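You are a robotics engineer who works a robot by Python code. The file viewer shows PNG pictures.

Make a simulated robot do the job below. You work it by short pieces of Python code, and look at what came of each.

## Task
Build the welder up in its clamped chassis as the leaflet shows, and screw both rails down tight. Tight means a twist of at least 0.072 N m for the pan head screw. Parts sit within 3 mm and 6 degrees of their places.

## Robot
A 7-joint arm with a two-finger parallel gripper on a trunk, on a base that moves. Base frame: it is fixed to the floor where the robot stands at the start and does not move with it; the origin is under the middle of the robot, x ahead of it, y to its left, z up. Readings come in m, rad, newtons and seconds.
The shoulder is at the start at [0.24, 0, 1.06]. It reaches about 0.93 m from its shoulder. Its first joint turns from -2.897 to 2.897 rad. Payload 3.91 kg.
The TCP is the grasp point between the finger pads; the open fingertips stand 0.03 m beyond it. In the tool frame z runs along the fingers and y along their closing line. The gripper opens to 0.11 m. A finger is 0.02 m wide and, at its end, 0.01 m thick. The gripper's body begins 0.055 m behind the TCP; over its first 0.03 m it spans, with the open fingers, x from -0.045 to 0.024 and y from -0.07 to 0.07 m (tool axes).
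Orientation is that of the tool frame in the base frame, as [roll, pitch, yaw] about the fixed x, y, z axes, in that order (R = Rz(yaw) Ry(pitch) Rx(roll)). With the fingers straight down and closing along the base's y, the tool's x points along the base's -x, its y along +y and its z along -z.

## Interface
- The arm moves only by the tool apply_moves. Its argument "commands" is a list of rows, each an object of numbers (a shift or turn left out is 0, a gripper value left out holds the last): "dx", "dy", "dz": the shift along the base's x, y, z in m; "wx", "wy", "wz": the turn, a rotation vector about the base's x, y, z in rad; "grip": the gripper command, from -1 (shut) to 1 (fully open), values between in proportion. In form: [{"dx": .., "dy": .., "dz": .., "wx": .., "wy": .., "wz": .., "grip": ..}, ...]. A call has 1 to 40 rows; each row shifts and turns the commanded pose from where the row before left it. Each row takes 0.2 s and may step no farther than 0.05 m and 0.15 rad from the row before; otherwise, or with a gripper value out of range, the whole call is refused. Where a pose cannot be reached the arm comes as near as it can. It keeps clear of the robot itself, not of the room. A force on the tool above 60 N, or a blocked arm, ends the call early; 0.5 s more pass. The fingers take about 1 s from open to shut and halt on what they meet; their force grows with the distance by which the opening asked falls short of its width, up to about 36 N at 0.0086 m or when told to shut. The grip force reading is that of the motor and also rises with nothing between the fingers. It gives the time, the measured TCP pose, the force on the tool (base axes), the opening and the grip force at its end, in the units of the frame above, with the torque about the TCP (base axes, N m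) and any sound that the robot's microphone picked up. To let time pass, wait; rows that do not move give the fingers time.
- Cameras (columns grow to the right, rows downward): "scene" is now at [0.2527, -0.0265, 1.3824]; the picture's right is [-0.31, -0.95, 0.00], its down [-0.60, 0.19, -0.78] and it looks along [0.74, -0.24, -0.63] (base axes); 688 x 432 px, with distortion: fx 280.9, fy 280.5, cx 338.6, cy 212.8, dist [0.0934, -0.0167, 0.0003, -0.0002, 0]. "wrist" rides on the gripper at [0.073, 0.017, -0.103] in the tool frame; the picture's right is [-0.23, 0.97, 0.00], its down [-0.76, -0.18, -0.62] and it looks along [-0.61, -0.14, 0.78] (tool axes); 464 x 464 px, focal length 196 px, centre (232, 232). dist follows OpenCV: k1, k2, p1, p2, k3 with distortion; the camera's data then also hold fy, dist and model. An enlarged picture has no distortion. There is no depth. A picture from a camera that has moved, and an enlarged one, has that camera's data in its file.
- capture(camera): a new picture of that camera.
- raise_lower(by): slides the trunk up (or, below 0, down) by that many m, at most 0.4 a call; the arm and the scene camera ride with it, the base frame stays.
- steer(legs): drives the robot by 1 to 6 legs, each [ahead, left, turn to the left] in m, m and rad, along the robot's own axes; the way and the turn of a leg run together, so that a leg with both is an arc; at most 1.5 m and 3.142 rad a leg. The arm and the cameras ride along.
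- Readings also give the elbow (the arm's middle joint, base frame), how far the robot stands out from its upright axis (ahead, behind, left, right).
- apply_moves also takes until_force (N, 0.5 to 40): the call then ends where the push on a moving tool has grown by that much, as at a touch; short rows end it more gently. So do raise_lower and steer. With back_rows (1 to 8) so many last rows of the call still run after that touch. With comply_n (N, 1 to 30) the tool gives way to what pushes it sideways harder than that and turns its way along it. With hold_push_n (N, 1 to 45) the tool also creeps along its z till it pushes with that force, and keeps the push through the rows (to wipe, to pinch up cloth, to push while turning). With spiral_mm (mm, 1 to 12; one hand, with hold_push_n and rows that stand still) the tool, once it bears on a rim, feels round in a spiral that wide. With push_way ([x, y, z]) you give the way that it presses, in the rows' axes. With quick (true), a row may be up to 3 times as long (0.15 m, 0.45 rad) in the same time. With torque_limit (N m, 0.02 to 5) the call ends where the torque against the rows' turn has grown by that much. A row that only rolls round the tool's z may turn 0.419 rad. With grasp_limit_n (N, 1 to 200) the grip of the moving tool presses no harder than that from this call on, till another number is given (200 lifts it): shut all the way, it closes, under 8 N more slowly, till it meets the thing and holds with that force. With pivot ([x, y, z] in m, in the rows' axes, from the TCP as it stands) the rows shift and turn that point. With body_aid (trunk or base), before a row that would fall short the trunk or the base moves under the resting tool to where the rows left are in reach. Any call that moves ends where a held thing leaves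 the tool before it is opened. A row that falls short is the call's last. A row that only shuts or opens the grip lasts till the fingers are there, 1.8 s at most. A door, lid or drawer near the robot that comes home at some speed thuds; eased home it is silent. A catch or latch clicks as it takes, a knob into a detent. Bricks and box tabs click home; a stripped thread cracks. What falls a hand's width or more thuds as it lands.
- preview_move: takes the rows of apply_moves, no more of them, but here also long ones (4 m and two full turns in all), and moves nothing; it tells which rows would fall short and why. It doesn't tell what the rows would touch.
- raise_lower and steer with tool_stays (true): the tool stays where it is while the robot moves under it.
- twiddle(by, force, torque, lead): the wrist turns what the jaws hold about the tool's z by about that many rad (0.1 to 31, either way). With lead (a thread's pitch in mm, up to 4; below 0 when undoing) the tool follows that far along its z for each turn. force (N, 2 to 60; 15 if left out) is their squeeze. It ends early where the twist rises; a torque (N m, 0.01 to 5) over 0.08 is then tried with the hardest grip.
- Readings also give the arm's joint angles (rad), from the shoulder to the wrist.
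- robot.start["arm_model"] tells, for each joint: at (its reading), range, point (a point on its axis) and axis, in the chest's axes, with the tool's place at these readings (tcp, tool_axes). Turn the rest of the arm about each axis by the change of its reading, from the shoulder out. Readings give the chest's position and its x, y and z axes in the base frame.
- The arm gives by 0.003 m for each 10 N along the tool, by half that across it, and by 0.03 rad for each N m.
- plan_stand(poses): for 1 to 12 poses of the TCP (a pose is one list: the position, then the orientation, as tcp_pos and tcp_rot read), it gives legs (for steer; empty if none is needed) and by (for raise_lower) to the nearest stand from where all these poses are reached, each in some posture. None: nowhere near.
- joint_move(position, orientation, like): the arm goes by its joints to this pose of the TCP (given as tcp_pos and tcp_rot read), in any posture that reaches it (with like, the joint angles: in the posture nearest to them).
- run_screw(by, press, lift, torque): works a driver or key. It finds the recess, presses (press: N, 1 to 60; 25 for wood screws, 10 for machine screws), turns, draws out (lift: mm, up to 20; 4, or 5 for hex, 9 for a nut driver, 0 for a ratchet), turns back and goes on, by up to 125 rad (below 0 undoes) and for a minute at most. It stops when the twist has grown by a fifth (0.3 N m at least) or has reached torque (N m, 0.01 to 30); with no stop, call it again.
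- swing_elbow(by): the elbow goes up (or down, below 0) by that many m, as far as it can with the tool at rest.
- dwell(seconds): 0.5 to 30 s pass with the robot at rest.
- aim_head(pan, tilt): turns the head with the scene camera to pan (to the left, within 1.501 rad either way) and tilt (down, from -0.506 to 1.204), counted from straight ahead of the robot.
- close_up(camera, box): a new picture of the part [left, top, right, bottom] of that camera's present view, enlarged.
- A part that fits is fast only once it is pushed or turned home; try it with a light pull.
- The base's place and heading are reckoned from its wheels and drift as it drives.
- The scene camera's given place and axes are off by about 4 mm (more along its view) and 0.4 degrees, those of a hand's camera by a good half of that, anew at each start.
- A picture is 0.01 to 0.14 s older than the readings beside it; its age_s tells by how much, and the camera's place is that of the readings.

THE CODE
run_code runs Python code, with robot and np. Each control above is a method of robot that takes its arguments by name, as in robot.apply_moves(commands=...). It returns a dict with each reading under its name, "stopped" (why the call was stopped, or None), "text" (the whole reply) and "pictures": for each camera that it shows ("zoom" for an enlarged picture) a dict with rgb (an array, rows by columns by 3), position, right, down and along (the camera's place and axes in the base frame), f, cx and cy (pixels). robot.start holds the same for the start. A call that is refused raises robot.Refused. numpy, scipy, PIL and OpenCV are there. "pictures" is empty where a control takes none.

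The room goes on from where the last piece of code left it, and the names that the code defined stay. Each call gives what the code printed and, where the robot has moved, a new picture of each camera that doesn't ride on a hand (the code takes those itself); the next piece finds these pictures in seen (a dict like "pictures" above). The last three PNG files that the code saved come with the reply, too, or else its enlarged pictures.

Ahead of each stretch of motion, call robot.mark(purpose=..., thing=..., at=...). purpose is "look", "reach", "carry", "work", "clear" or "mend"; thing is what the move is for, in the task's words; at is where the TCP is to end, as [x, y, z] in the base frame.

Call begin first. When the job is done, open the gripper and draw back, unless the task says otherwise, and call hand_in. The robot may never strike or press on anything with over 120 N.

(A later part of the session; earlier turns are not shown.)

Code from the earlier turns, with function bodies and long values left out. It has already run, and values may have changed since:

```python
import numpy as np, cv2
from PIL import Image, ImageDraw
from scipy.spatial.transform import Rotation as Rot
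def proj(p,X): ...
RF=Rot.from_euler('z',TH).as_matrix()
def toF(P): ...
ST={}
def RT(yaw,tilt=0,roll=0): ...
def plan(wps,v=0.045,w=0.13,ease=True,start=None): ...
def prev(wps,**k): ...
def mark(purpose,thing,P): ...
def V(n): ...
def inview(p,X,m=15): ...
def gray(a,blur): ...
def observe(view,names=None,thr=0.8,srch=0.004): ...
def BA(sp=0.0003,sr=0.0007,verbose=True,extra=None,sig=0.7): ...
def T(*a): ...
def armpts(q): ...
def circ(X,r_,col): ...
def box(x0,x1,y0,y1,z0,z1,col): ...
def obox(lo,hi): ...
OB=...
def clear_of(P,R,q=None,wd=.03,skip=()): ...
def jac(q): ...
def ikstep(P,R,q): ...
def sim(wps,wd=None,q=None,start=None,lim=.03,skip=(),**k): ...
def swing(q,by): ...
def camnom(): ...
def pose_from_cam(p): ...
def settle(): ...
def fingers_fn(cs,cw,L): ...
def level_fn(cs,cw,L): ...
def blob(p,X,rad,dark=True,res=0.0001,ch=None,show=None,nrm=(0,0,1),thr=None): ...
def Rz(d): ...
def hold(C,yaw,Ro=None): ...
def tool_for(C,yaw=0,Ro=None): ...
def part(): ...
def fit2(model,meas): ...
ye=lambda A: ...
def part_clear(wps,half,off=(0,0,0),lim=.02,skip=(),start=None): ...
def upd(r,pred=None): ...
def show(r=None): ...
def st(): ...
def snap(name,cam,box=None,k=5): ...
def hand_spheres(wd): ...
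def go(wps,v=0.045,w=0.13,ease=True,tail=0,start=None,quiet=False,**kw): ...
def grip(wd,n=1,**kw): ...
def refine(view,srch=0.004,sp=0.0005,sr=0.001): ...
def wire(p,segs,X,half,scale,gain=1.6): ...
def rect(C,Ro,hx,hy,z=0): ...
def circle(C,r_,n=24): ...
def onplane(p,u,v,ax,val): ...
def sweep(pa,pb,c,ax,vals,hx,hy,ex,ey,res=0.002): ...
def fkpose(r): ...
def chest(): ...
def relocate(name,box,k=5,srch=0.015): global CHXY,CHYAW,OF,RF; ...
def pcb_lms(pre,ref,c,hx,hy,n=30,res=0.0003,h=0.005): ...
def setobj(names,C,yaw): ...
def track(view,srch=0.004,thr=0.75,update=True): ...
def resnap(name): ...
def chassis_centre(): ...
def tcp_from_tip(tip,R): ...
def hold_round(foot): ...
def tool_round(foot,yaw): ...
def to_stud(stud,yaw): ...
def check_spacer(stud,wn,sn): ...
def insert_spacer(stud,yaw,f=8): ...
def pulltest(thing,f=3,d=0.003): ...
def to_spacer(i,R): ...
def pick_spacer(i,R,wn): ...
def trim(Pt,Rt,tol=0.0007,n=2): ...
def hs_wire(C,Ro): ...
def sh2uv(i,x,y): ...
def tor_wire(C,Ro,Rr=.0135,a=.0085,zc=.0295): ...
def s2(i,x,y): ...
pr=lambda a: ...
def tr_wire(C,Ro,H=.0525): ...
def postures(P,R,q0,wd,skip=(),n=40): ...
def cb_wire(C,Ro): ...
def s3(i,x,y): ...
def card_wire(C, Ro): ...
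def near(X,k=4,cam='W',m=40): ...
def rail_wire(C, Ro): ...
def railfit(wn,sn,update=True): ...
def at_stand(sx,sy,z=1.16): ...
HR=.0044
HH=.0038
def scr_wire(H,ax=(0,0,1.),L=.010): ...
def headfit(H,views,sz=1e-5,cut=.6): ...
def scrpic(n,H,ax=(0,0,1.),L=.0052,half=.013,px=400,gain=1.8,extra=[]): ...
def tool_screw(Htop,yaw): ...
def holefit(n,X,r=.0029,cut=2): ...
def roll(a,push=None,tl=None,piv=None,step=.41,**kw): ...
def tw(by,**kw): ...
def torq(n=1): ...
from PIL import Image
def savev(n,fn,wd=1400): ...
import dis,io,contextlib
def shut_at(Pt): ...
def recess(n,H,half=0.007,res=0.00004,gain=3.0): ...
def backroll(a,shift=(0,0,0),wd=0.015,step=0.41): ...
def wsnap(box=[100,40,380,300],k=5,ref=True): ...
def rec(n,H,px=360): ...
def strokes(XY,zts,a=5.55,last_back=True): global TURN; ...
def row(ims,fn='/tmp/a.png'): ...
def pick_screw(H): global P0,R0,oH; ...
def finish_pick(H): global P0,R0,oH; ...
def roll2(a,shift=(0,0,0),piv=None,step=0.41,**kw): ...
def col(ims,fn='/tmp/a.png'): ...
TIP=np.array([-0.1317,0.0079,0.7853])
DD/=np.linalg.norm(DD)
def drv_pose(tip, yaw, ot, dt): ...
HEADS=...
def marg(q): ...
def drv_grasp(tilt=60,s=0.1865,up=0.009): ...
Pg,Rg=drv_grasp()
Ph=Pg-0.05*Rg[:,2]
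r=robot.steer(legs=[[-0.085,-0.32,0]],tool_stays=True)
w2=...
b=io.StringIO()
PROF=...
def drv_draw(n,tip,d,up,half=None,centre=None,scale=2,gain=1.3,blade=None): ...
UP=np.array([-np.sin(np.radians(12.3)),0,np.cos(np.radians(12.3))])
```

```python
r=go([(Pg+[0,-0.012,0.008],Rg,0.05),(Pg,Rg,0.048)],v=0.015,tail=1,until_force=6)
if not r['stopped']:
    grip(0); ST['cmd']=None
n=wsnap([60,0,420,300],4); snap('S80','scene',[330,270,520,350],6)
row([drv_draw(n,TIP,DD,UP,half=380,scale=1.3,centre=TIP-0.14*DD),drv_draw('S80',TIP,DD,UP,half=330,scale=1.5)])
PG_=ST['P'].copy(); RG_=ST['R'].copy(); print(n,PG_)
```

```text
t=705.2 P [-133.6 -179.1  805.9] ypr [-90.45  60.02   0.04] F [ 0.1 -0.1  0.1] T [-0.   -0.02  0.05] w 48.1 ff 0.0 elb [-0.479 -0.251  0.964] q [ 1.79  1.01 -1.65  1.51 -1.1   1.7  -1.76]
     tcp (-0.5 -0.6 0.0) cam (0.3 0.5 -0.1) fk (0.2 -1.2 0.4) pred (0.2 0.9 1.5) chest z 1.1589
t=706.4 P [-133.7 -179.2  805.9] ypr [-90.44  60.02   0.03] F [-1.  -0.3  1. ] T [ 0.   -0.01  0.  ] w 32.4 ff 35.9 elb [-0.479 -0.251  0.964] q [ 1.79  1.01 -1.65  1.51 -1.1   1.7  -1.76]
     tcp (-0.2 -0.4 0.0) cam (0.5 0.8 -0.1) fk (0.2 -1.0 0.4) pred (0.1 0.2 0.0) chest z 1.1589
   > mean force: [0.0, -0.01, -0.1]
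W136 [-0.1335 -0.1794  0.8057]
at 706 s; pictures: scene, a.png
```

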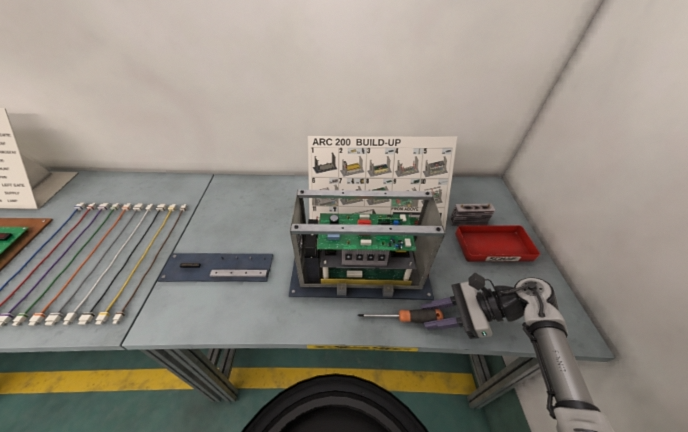

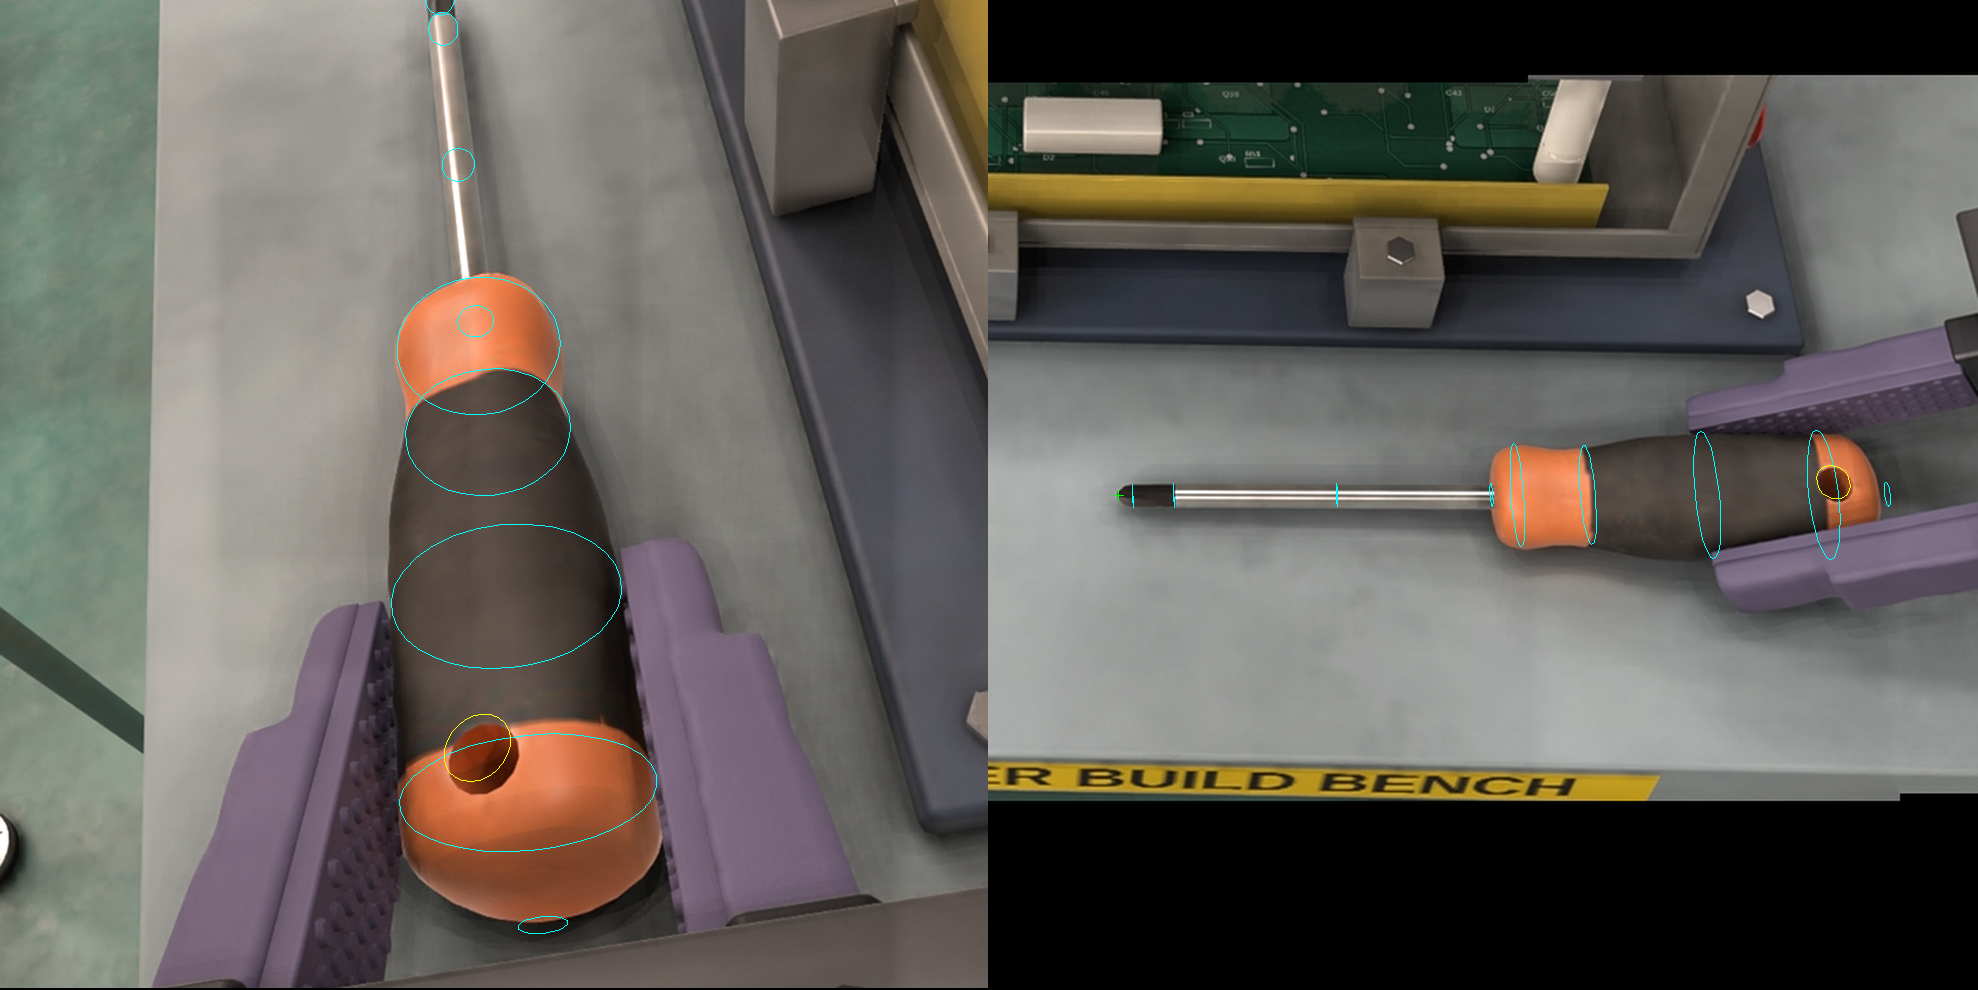

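```python
ot=(TIP-PG_)@RG_; dt=DD@RG_; ut=UP@RG_; print(ot,dt,ut)
for k_,H in HEADS.items(): OB['s'+k_]=obox(H-[.0044,.0044,.0038],H+[.0044,.0044,0])
def drv_clear(wps,start=None,lim=0.03,skip=()):
    pl=plan(wps,v=.01,w=.04,ease=False,start=start); best={}
    ss=np.r_[0.002,np.linspace(0.01,0.10,10),np.linspace(0.11,0.195,7)]; rr=np.where(ss<0.105,0.003,0.0165)
    for i,(P,R,g) in enumerate(pl):
        R=R.as_matrix(); C=P+(ot[None]-ss[:,None]*dt[None])@R.T
        for k,(c,Rb,h) in OB.items():
            if k in skip: continue
            d=np.abs((C-c)@Rb)-h; d=(np.linalg.norm(np.maximum(d,0),axis=1)+np.minimum(d.max(1),0)-rr).min()
            if d<best.get(k,(9,))[0]: best[k]=(d,i)
    print('driver:',', '.join('%s %.0f@%d%%'%(k,d*1e3,100*i/(len(pl)-1)) for k,(d,i) in sorted(best.items(),key=lambda a:a[1][0]) if d<lim))
PHI={'FL':35,'BL':29,'FR':72,'BR':11}
PSI={'FL':22.7,'BL':16.7,'FR':-30.3,'BR':-1.3}
H=HEADS['FR']
Pe,Re=drv_pose(H+[0,0,0.008],PSI['FR'],ot,dt)
wps=[(PG_+[0,0.0,0.04],RT(-90.4,59)),(np.array([-0.15,-0.19,1.02]),RT(-80,28)),(np.array([-0.14,-0.17,1.21]),RT(-48,-12)),(Pe+[-0.02,0,0.03],Re),(Pe+[0,0,0.012],Re),(Pe,Re)]
q=sim(wps,lim=0.04); drv_clear(wps); prev(wps)
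```

```text
[0.076  0.0005 0.1725] [0.438  0.0021 0.899 ] [ 0.8454 -0.2133 -0.4896]
sim: ikerr 0.0000 q [ 1.55  1.82 -0.98  2.07 -1.48  1.76 -2.02] elb [-0.407 -0.292  1.266] | finger-bench 3@0%, box-bench 17@0%, finger-plate 17@0%, body-bench 34@0%, body-term 36@6%, finger-flFR 38@3%, finger-wallR 39@3%
driver: bench -3@0%, sFR 7@100%, railF 11@100%, tabFR 13@100%, wallR 14@100%, flFR 28@100%
18 rows: every row is in reach
at 706 s; pictures: scene
```

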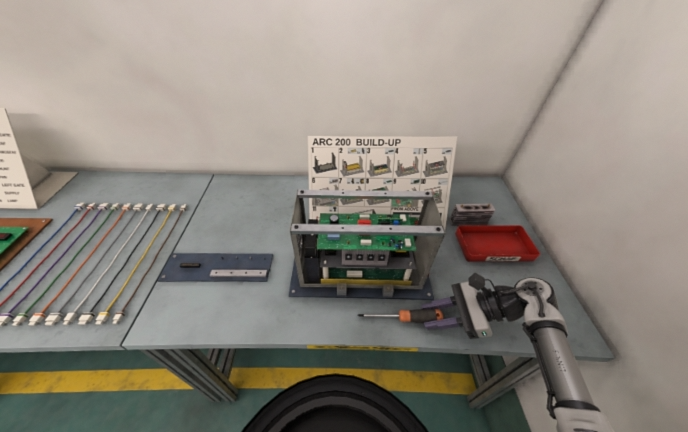

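```python
mark('carry','screwdriver',Pe)
r=go(wps,v=0.035,w=0.10,tail=2)
n=wsnap([100,0,380,260],5)
tipw=ST['P']+ST['R']@ot; print(n,'tip model',tipw*1000,'axis',ST['R']@dt)
uv=np.ravel(proj(V('S78'),H)); 
s0=seen['scene'] if False else None
snap('S81','scene',[395,150,485,250],6)
row([drv_draw(n,tipw,ST['R']@dt,ST['R']@ut,half=120,scale=4,centre=tipw),drv_draw('S81',tipw,ST['R']@dt,ST['R']@ut,half=120,scale=4,centre=tipw)])
```

```text
t=711.5 P [ -60.9 -143.8 1229.5] ypr [-30.47 -26.14  -0.06] F [ 0.   0.2 -0.6] T [-0.    0.01 -0.01] w 32.4 ff 35.5 elb [-0.422 -0.286  1.287] q [ 1.59  1.88 -1.01  2.07 -1.43  1.69 -2.03]
     tcp (-1.3 -0.2 -0.2) cam (1.2 1.0 0.8) fk (0.1 -0.7 0.6) pred (0.1 -1.1 -1.4) chest z 1.1598
   > mean force: [0.37, 0.14, -1.16]
W137 tip model [ -54.1494 -146.6943 1041.2318] axis [ 0.0036  0.0018 -1.    ]
at 712 s; pictures: scene, a.png
```

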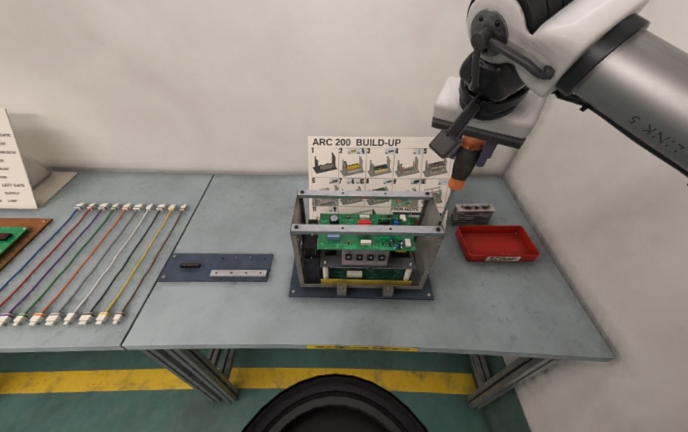

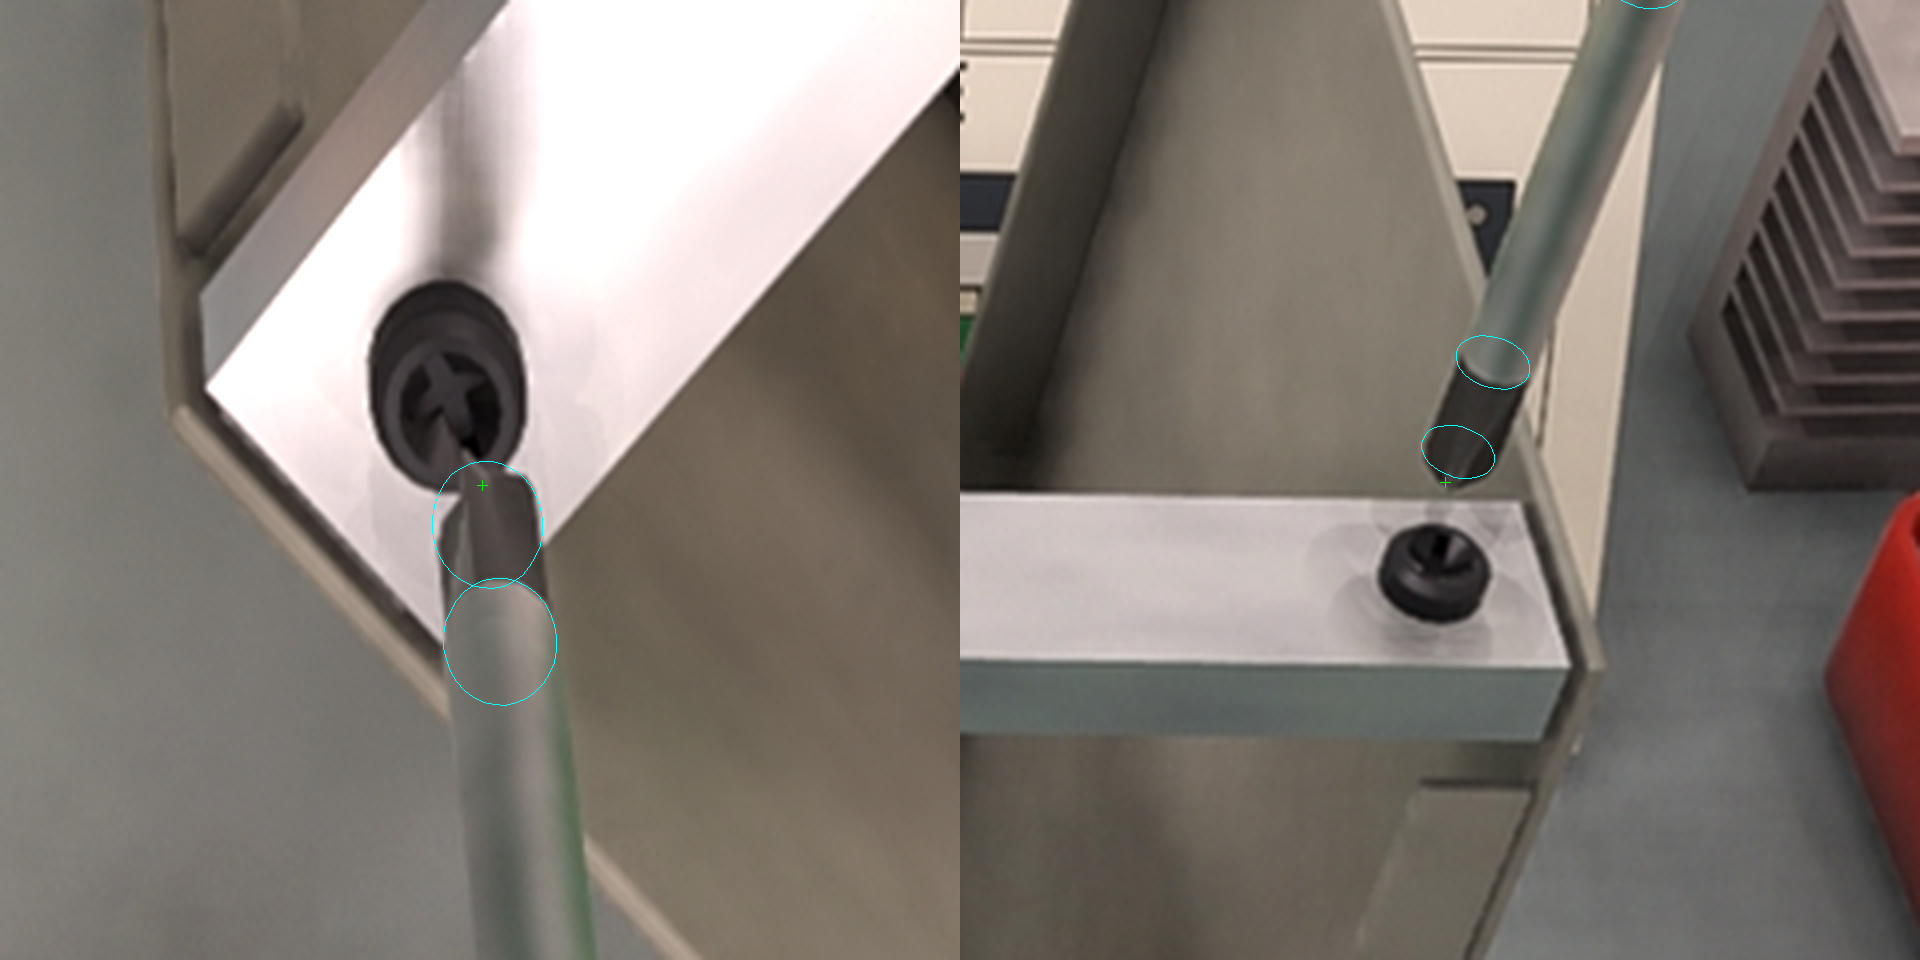

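```python
ot=ot+np.array([0,-0.00022,0])
SN=[82]
def tipview(H,box):
    n=wsnap([100,0,380,260],5)
    s='S%d'%SN[0]; SN[0]+=1; snap(s,'scene',box,6)
    tipw=ST['P']+ST['R']@ot; print(n,s,'tip-head mm',np.round((tipw-H)*1000,2),'axis',np.round(ST['R']@dt,4))
    out=[]
    for v_,half in((n,60),(s,70)):
        sc=420/half
        im=drv_draw(v_,tipw,ST['R']@dt,ST['R']@ut,half=half,scale=sc,centre=H+[0,0,0.003],gain=1.8)
        p=V(v_); c=np.ravel(proj(p,H+[0,0,0.003]))[:2]; x0,y0=int(c[0]-half),int(c[1]-half); dr=ImageDraw.Draw(im)
        f=lambda X:tuple((np.ravel(proj(p,X))[:2]-[x0,y0]+0.5)*sc)
        for z,r_ in((-HH,HR),(0,0.0035)):
            dr.line([f(H+[r_*np.cos(t),r_*np.sin(t),z]) for t in np.linspace(0,2*np.pi,33)],fill=(255,0,255))
        out.append(im)
    row(out); return n,s
BOX={'FR':[405,190,475,260],'BR':[390,160,460,230],'BL':[270,155,340,225],'FL':[262,190,332,260]}
Pe,Re=drv_pose(H+[0,0,0.0015],PSI['FR'],ot,dt)
go([(Pe,Re)],v=0.004,tail=2)
tipview(H,BOX['FR'])
```

```text
t=712.8 P [ -60.4 -146.3 1221.6] ypr [-30.08 -25.87   0.25] F [ 0.5 -0.5 -1. ] T [-0.02 -0.02 -0.01] w 32.4 ff 35.7 elb [-0.422 -0.289  1.285] q [ 1.6   1.87 -1.02  2.08 -1.44  1.68 -2.04]
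     tcp (0.1 -1.4 -0.0) cam (0.8 0.4 -0.4) fk (0.1 -1.2 0.7) pred (-0.4 1.6 0.0) chest z 1.1598
   > mean force: [0.19, 0.43, -0.33]
W138 S82 tip-head mm [-0.46 -2.76  1.53] axis [-0.0029 -0.0018 -1.    ]
at 713 s; pictures: scene, a.png
```

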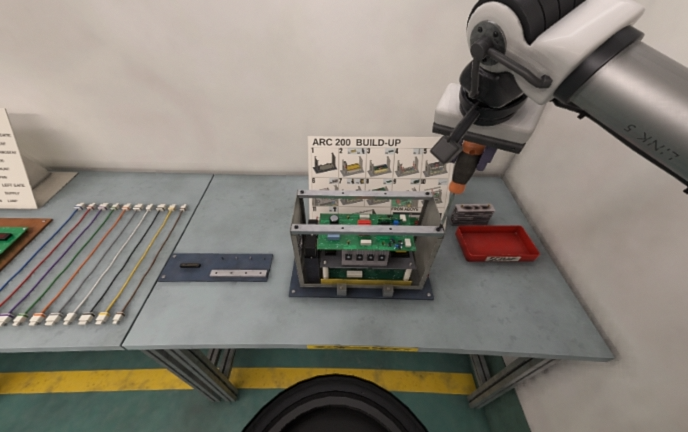

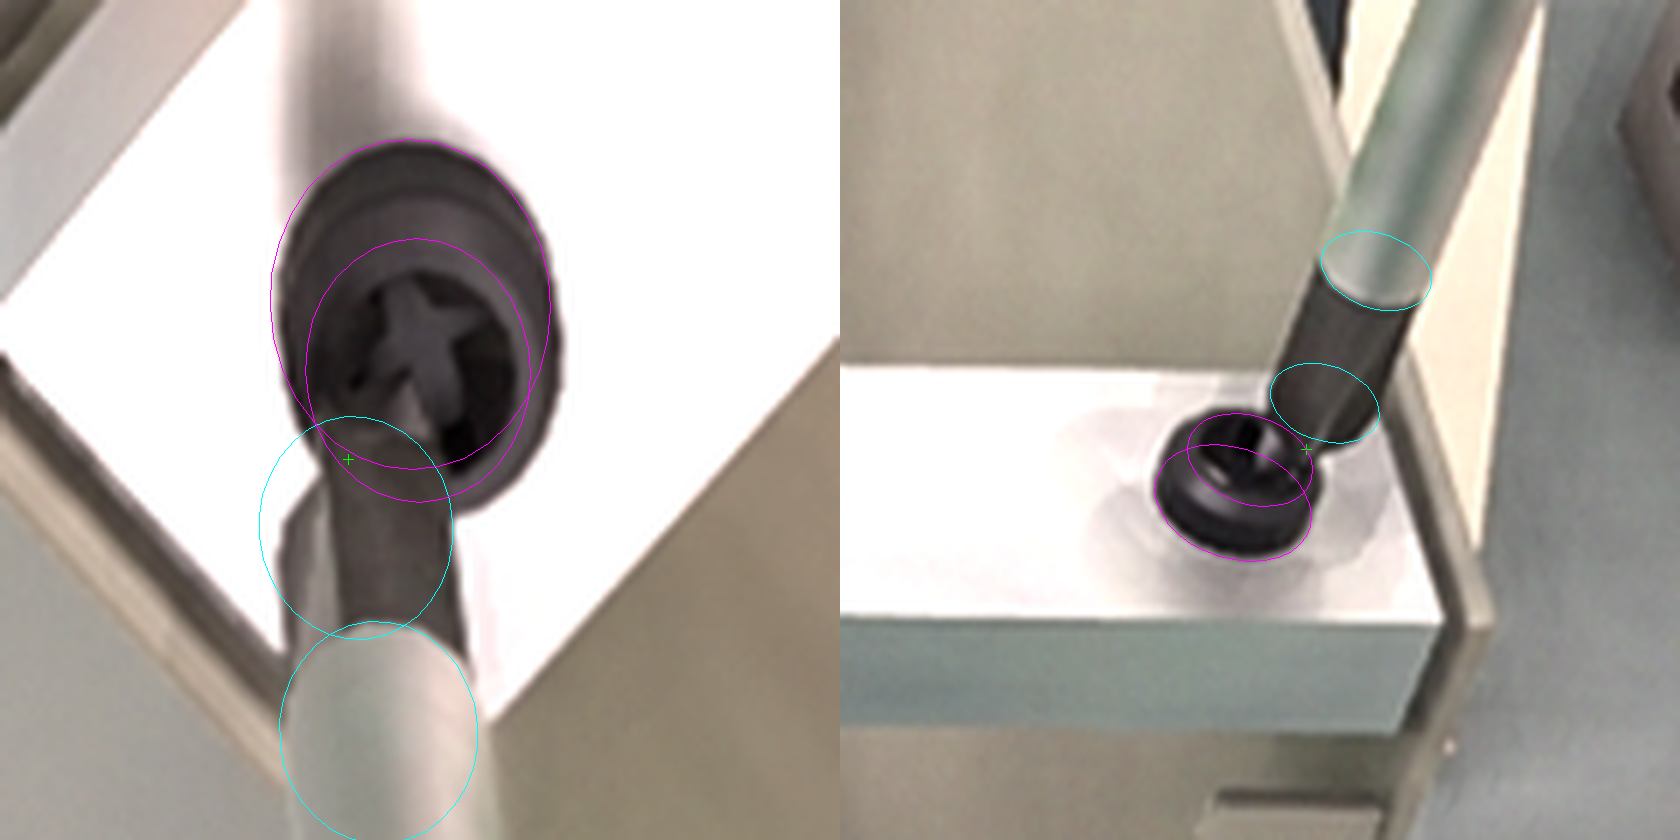

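```python
def shift(d,n=1,tail=2,**kw):
    d=RF@np.array(d,float)/n
    r=robot.apply_moves(commands=[dict(dx=float(d[0]),dy=float(d[1]),dz=float(d[2]))]*n+[dict(dx=0.0)]*tail,**kw)
    upd(r); ST['cmd']=None; show(r); return r
shift([0.0004,0.0022,-0.0005],n=2)
tipview(H,BOX['FR'])
```

```text
t=713.8 P [ -59.8 -145.6 1222.1] ypr [-30.11 -25.83   0.33] F [-0.2  0.4 -1.4] T [ 0.01 -0.01  0.01] w 32.4 ff 35.9 elb [-0.42  -0.286  1.286] q [ 1.59  1.88 -1.03  2.08 -1.44  1.68 -2.03]
     tcp (0.0 -0.3 -0.7) cam (-0.3 0.0 0.7) fk (0.5 0.2 0.6) pred - chest z 1.1598
   > mean force: [-0.1, -0.05, -0.9]
W139 S83 tip-head mm [ 0.72 -0.62  2.06] axis [-0.0032 -0.0016 -1.    ]
at 714 s; pictures: scene, a.png
```

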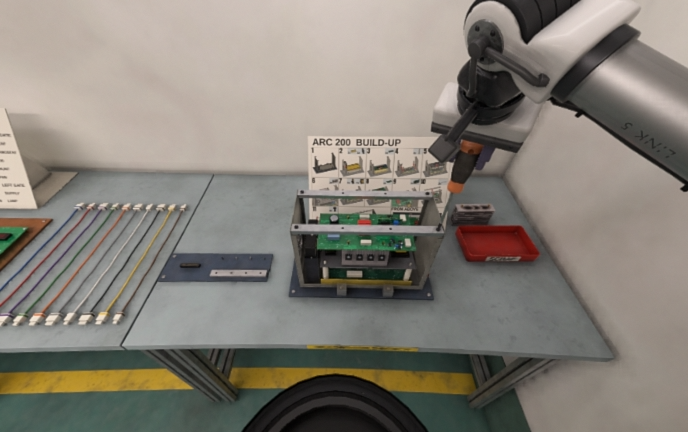

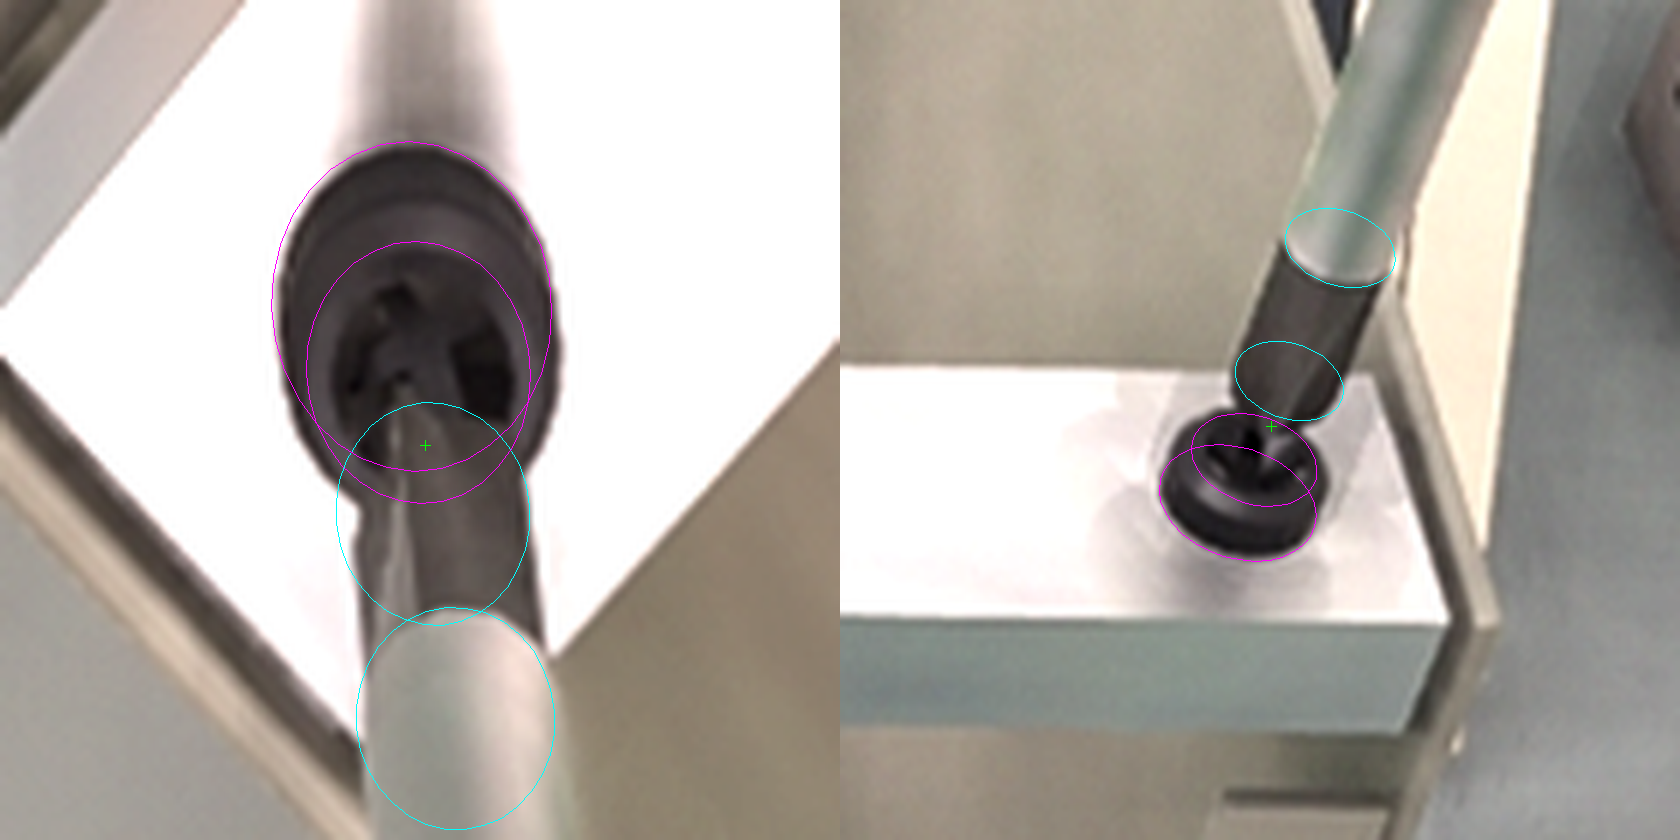

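```python
def sink(lat,depth,uf=5,step=0.0008):
    rows=[]; l=RF@np.array([lat[0],lat[1],0.0])
    n=int(np.ceil(depth/step))
    for i in range(n):
        f=0.5 if i<2 else 0.0
        rows.append(dict(dx=float(l[0]*f),dy=float(l[1]*f),dz=-depth/n))
    r=robot.apply_moves(commands=rows,until_force=uf); upd(r); ST['cmd']=None; show(r); return r
mark('work','screw 3',ST['P']-[0,0,0.005])
sink((-0.0004,0.0006),0.008)
tipview(H,BOX['FR'])
```

```text
t=716.0 P [ -60.4 -144.2 1217.6] ypr [-30.03 -26.03   0.35] F [0.  0.5 0.8] T [-0.02 -0.07 -0.01] w 32.4 ff 36.3 elb [-0.423 -0.287  1.284] q [ 1.6   1.87 -1.03  2.09 -1.45  1.68 -2.02]
     tcp (0.0 0.0 0.5) cam (0.7 0.3 0.0) fk (0.2 -0.6 0.5) pred - chest z 1.1597
   > stopped in row 8: the force on the tool changed by as much as was asked; the commanded pose now lies on the row's line, as far along as the tool got
W140 S84 tip-head mm [ 0.08  0.07 -2.4 ] axis [-0.0009 -0.0028 -1.    ]
at 716 s; pictures: scene, a.png
```

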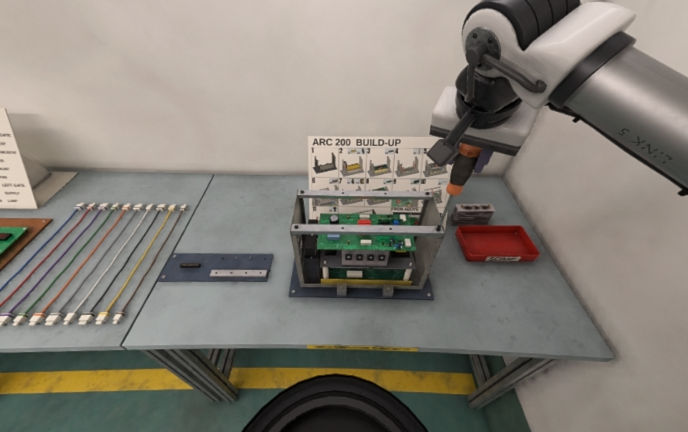

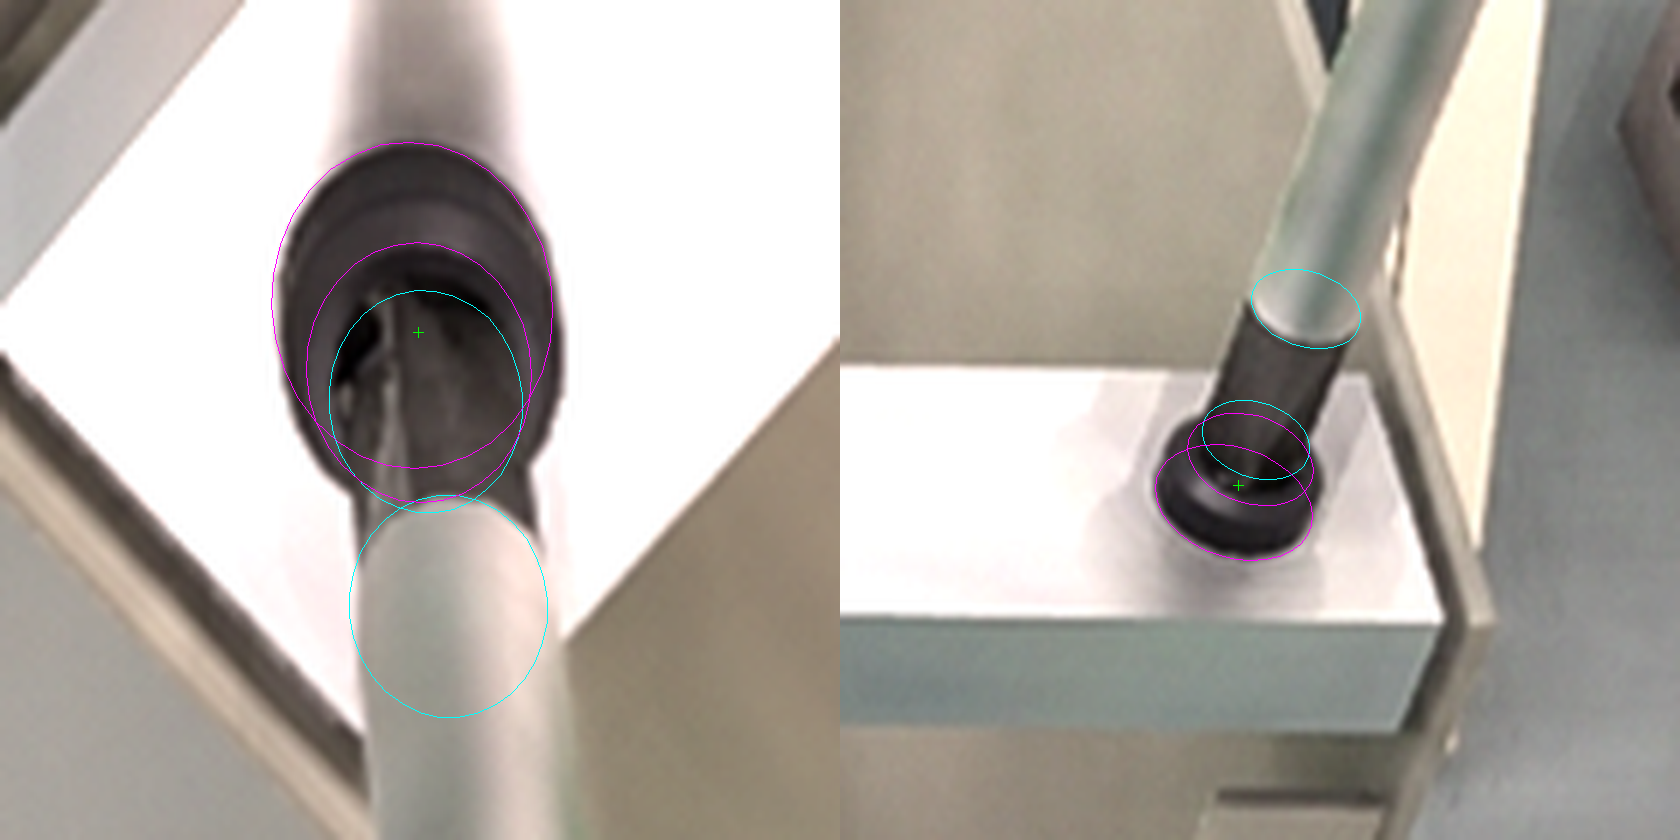

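```python
def tq(N=25):
    Ts=[];Fs=[]
    for i in range(N):
        r=robot.capture(camera='wrist')
        if 'wrist_torque' not in r: print(r.keys()); break
        Ts.append(r['wrist_torque']); Fs.append(r['contact_force'])
    Ts=np.array(Ts)@RF; Fs=np.array(Fs)@RF
    tipr=ST['R']@ot
    Tt=Ts-np.cross(tipr,Fs)
    print('F',np.round(Fs.mean(0),2),'T(tcp)',np.round(Ts.mean(0),3),'sd',np.round(Ts.std(0),3),'twist about driver %.3f'%Tt.mean(0)[2],'t',r['time'])
    return Tt.mean(0)[2]
print(torq)
r=robot.apply_moves(commands=[dict(dx=0.0)]*5,hold_push_n=10,push_way=[0,0,-1]); upd(r); ST['cmd']=None; show(r)
t0=tq(12)
n,s=tipview(H,BOX['FR'])
```

```text
<function torq at 0x7f5c703f39c0>
t=717.1 P [ -60.5 -143.7 1216.9] ypr [-29.98 -26.06   0.48] F [-0.6 -0.5  8.7] T [-0.08  0.02  0.05] w 32.4 ff 35.5 elb [-0.423 -0.287  1.284] q [ 1.59  1.87 -1.03  2.09 -1.45  1.68 -2.02]
     tcp (0.0 0.0 1.2) cam (0.5 -0.9 0.0) fk (-0.2 0.1 0.3) pred - chest z 1.1594
   > mean force: [-0.39, -0.19, 7.35]
dict_keys(['stopped', 'text', 'taken', 'pictures'])
Traceback (most recent call last):
  File "code261", line 14, in <module>
    t0=tq(12)
  File "code261", line 7, in tq
    Ts=np.array(Ts)@RF; Fs=np.array(Fs)@RF
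       ~~~~~~~~~~~~^~~
ValueError: matmul: Input operand 1 has a mismatch in its core dimension 0, with gufunc signature (n?,k),(k,m?)->(n?,m?) (size 3 is different from 0)
at 717 s; pictures: scene
```

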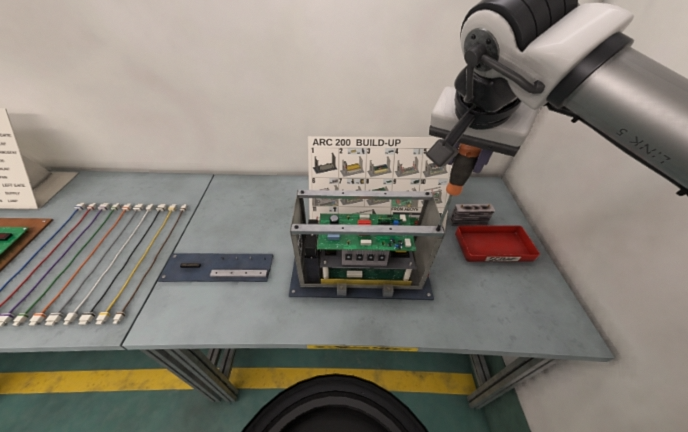

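```python
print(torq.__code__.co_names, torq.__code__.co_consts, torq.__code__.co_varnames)
r=robot.preview_move(commands=[dict(dx=0.0)]); print(r.keys()); print(r['text'][:400])
```

```text
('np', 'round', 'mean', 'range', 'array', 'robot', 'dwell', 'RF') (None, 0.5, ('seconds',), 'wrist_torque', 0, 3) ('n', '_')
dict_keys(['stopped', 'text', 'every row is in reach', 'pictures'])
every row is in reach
at 717 s; pictures: scene
```

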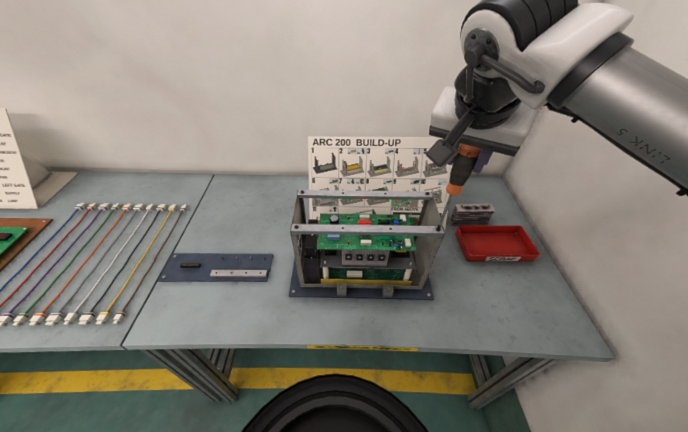

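```python
def twist(a,tl,step=0.015,push=10):
    n=int(np.ceil(abs(a)/step)); pv=RF@(ST['R']@ot)
    y0=ST['R'].copy()
    kw=dict(pivot=[float(x) for x in pv],hold_push_n=push,push_way=[0,0,-1])
    if tl: kw['torque_limit']=tl
    r=robot.apply_moves(commands=[dict(wz=-a/n)]*n,**kw); upd(r); ST['cmd']=None; show(r)
    print('turned deg %.1f'%np.degrees(-Rot.from_matrix(ST['R']@y0.T).as_rotvec()[2]))
    return r
r=twist(0.45,0.11)
n,s=tipview(H,BOX['FR'])
```

```text
t=719.5 P [ -59.4 -143.3 1217.2] ypr [-35.87 -26.07   0.4 ] F [ 0.8 -0.6 -1.4] T [-0.04 -0.04  0.05] w 32.4 ff 35.8 elb [-0.418 -0.284  1.294] q [ 1.58  1.9  -1.05  2.08 -1.45  1.69 -1.92]
     tcp (0.1 0.7 0.0) cam (0.0 0.0 -0.2) fk (-0.3 -0.5 0.5) pred - chest z 1.1591
   > stopped in row 9: the torque grew by the amount asked; the commanded pose is now the measured one
turned deg 5.9
W141 S85 tip-head mm [ 0.22 -0.   -2.47] axis [-0.0016 -0.004  -1.    ]
at 719 s; pictures: scene, a.png
```

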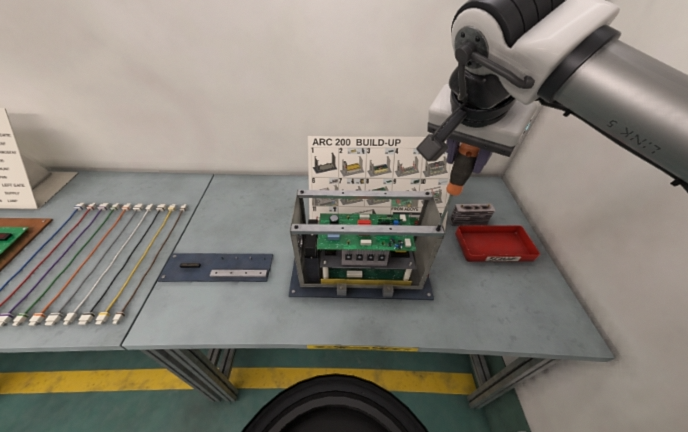

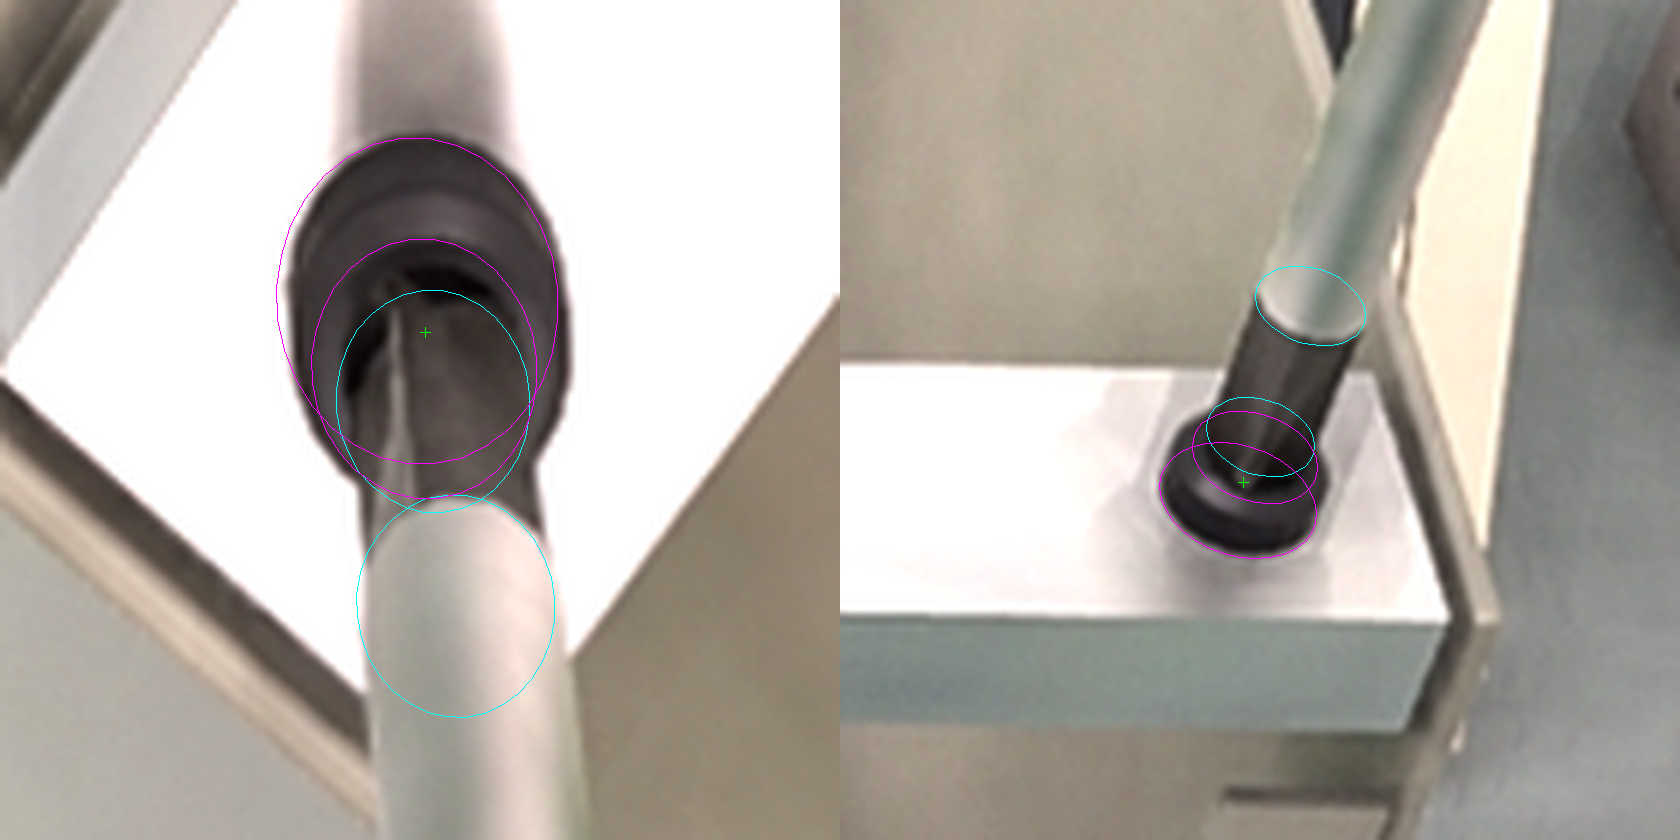

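```python
def tw_read(r):
    F=np.array(r['contact_force'])@RF; T_=np.array(r['wrist_torque'])@RF
    return (T_-np.cross(ST['R']@ot,F))[2],F
def wind(steps,da=0.008,goal=0.125,pre=3):
    tot=0; log=[]
    for i in range(steps):
        pv=RF@(ST['R']@ot)
        rows=[dict(dx=0.0)]*(pre if i==0 else 0)+[dict(wz=-da)]+[dict(dx=0.0)]
        r=robot.apply_moves(commands=rows,pivot=[float(x) for x in pv],hold_push_n=10,push_way=[0,0,-1]); upd(r); ST['cmd']=None
        tot+=da; t_,F=tw_read(r); log.append(t_)
        print('%.3f rad twist %.3f Fz %.1f yaw %.2f z %.1f'%(tot,t_,F[2],np.degrees(np.arctan2(-ST['R'][1,0],-ST['R'][0,0])),ST['P'][2]*1000), r['stopped'] or '')
        if t_>=goal or r['stopped']: break
    return log
def held(N=4):
    v=[tw_read(robot.dwell(seconds=0.5))[0] for i in range(N)]
    print('held twist',np.round(v,3),'mean %.3f'%np.mean(v)); return np.mean(v)
wind(6); held()
n,s=tipview(H,BOX['FR'])
```

```text
0.008 rad twist 0.146 Fz 8.9 yaw -36.06 z 1217.0 
held twist [0.039 0.05  0.087 0.059] mean 0.059
W142 S86 tip-head mm [ 0.17 -0.26 -2.35] axis [-0.0038 -0.0095 -0.9999]
at 723 s; pictures: scene, a.png
```

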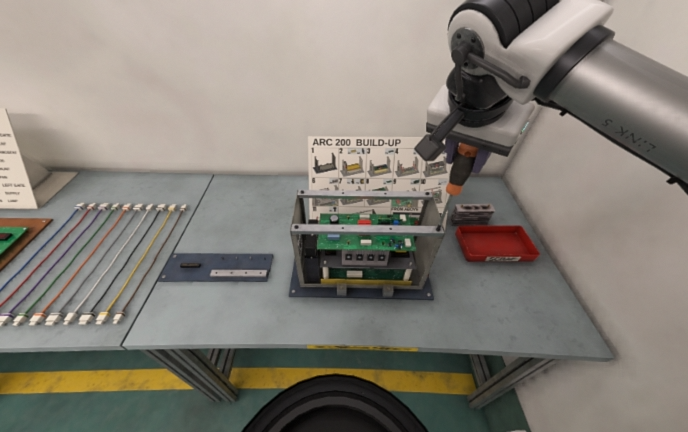

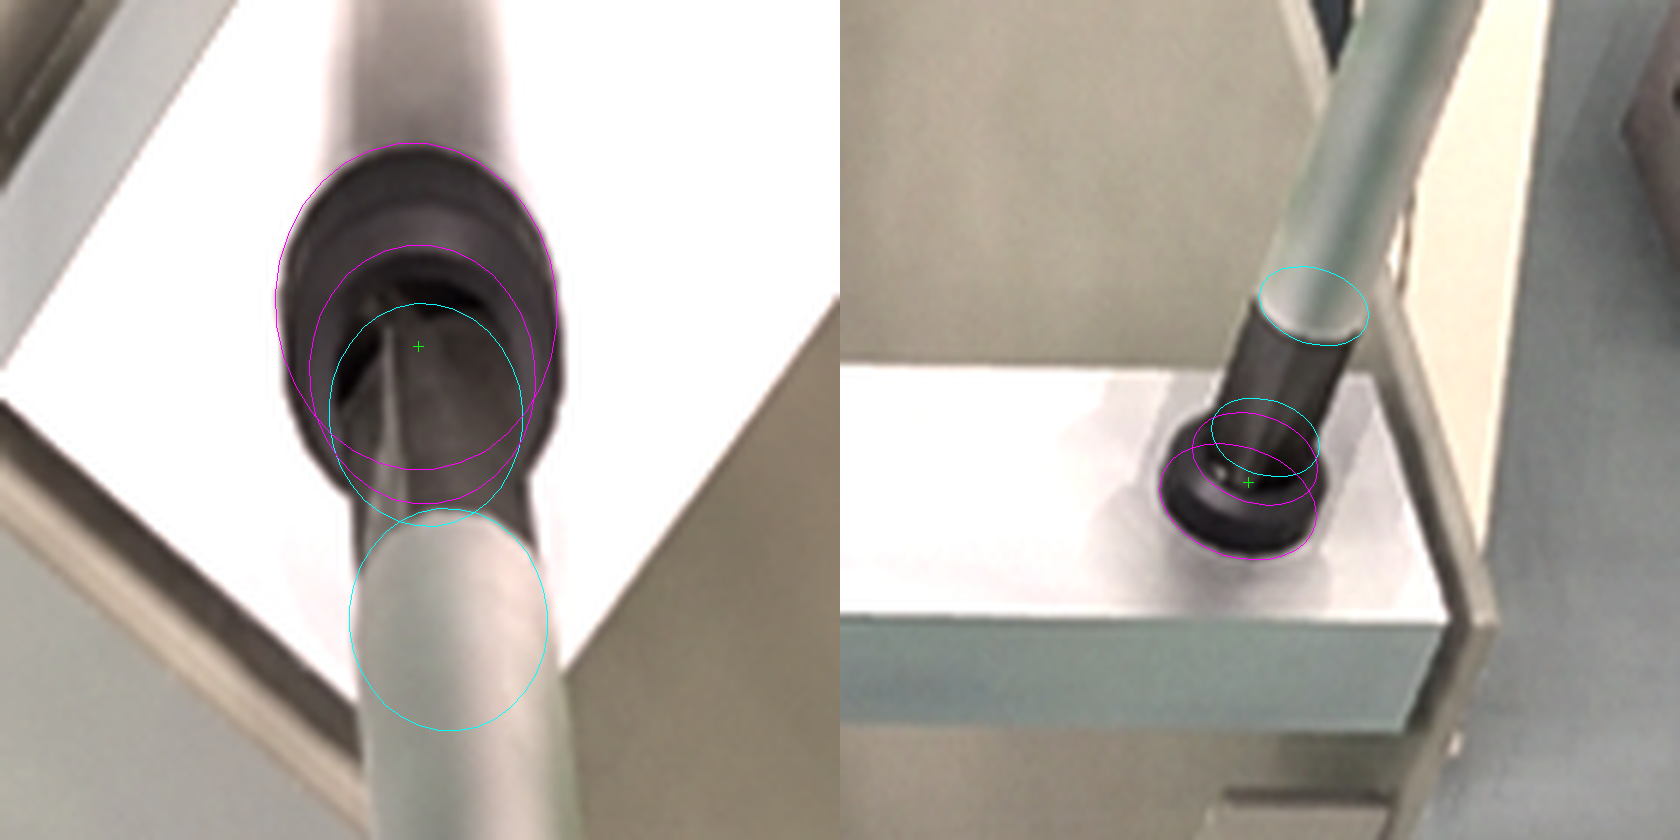

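```python
log=wind(8,da=0.008,goal=0.16,pre=0); held(3)
n,s=tipview(H,BOX['FR'])
```

```text
0.008 rad twist 0.090 Fz 9.6 yaw -36.57 z 1217.1 
0.016 rad twist 0.148 Fz 8.9 yaw -36.78 z 1217.2 
0.024 rad twist 0.147 Fz 8.5 yaw -37.47 z 1217.6 
0.032 rad twist 0.148 Fz 10.2 yaw -37.75 z 1217.2 
0.040 rad twist 0.240 Fz 8.6 yaw -38.27 z 1217.5 
held twist [0.187 0.124 0.078] mean 0.130
W143 S87 tip-head mm [ 0.32 -0.36 -2.21] axis [-0.0014 -0.0053 -1.    ]
at 728 s; pictures: scene, a.png
```

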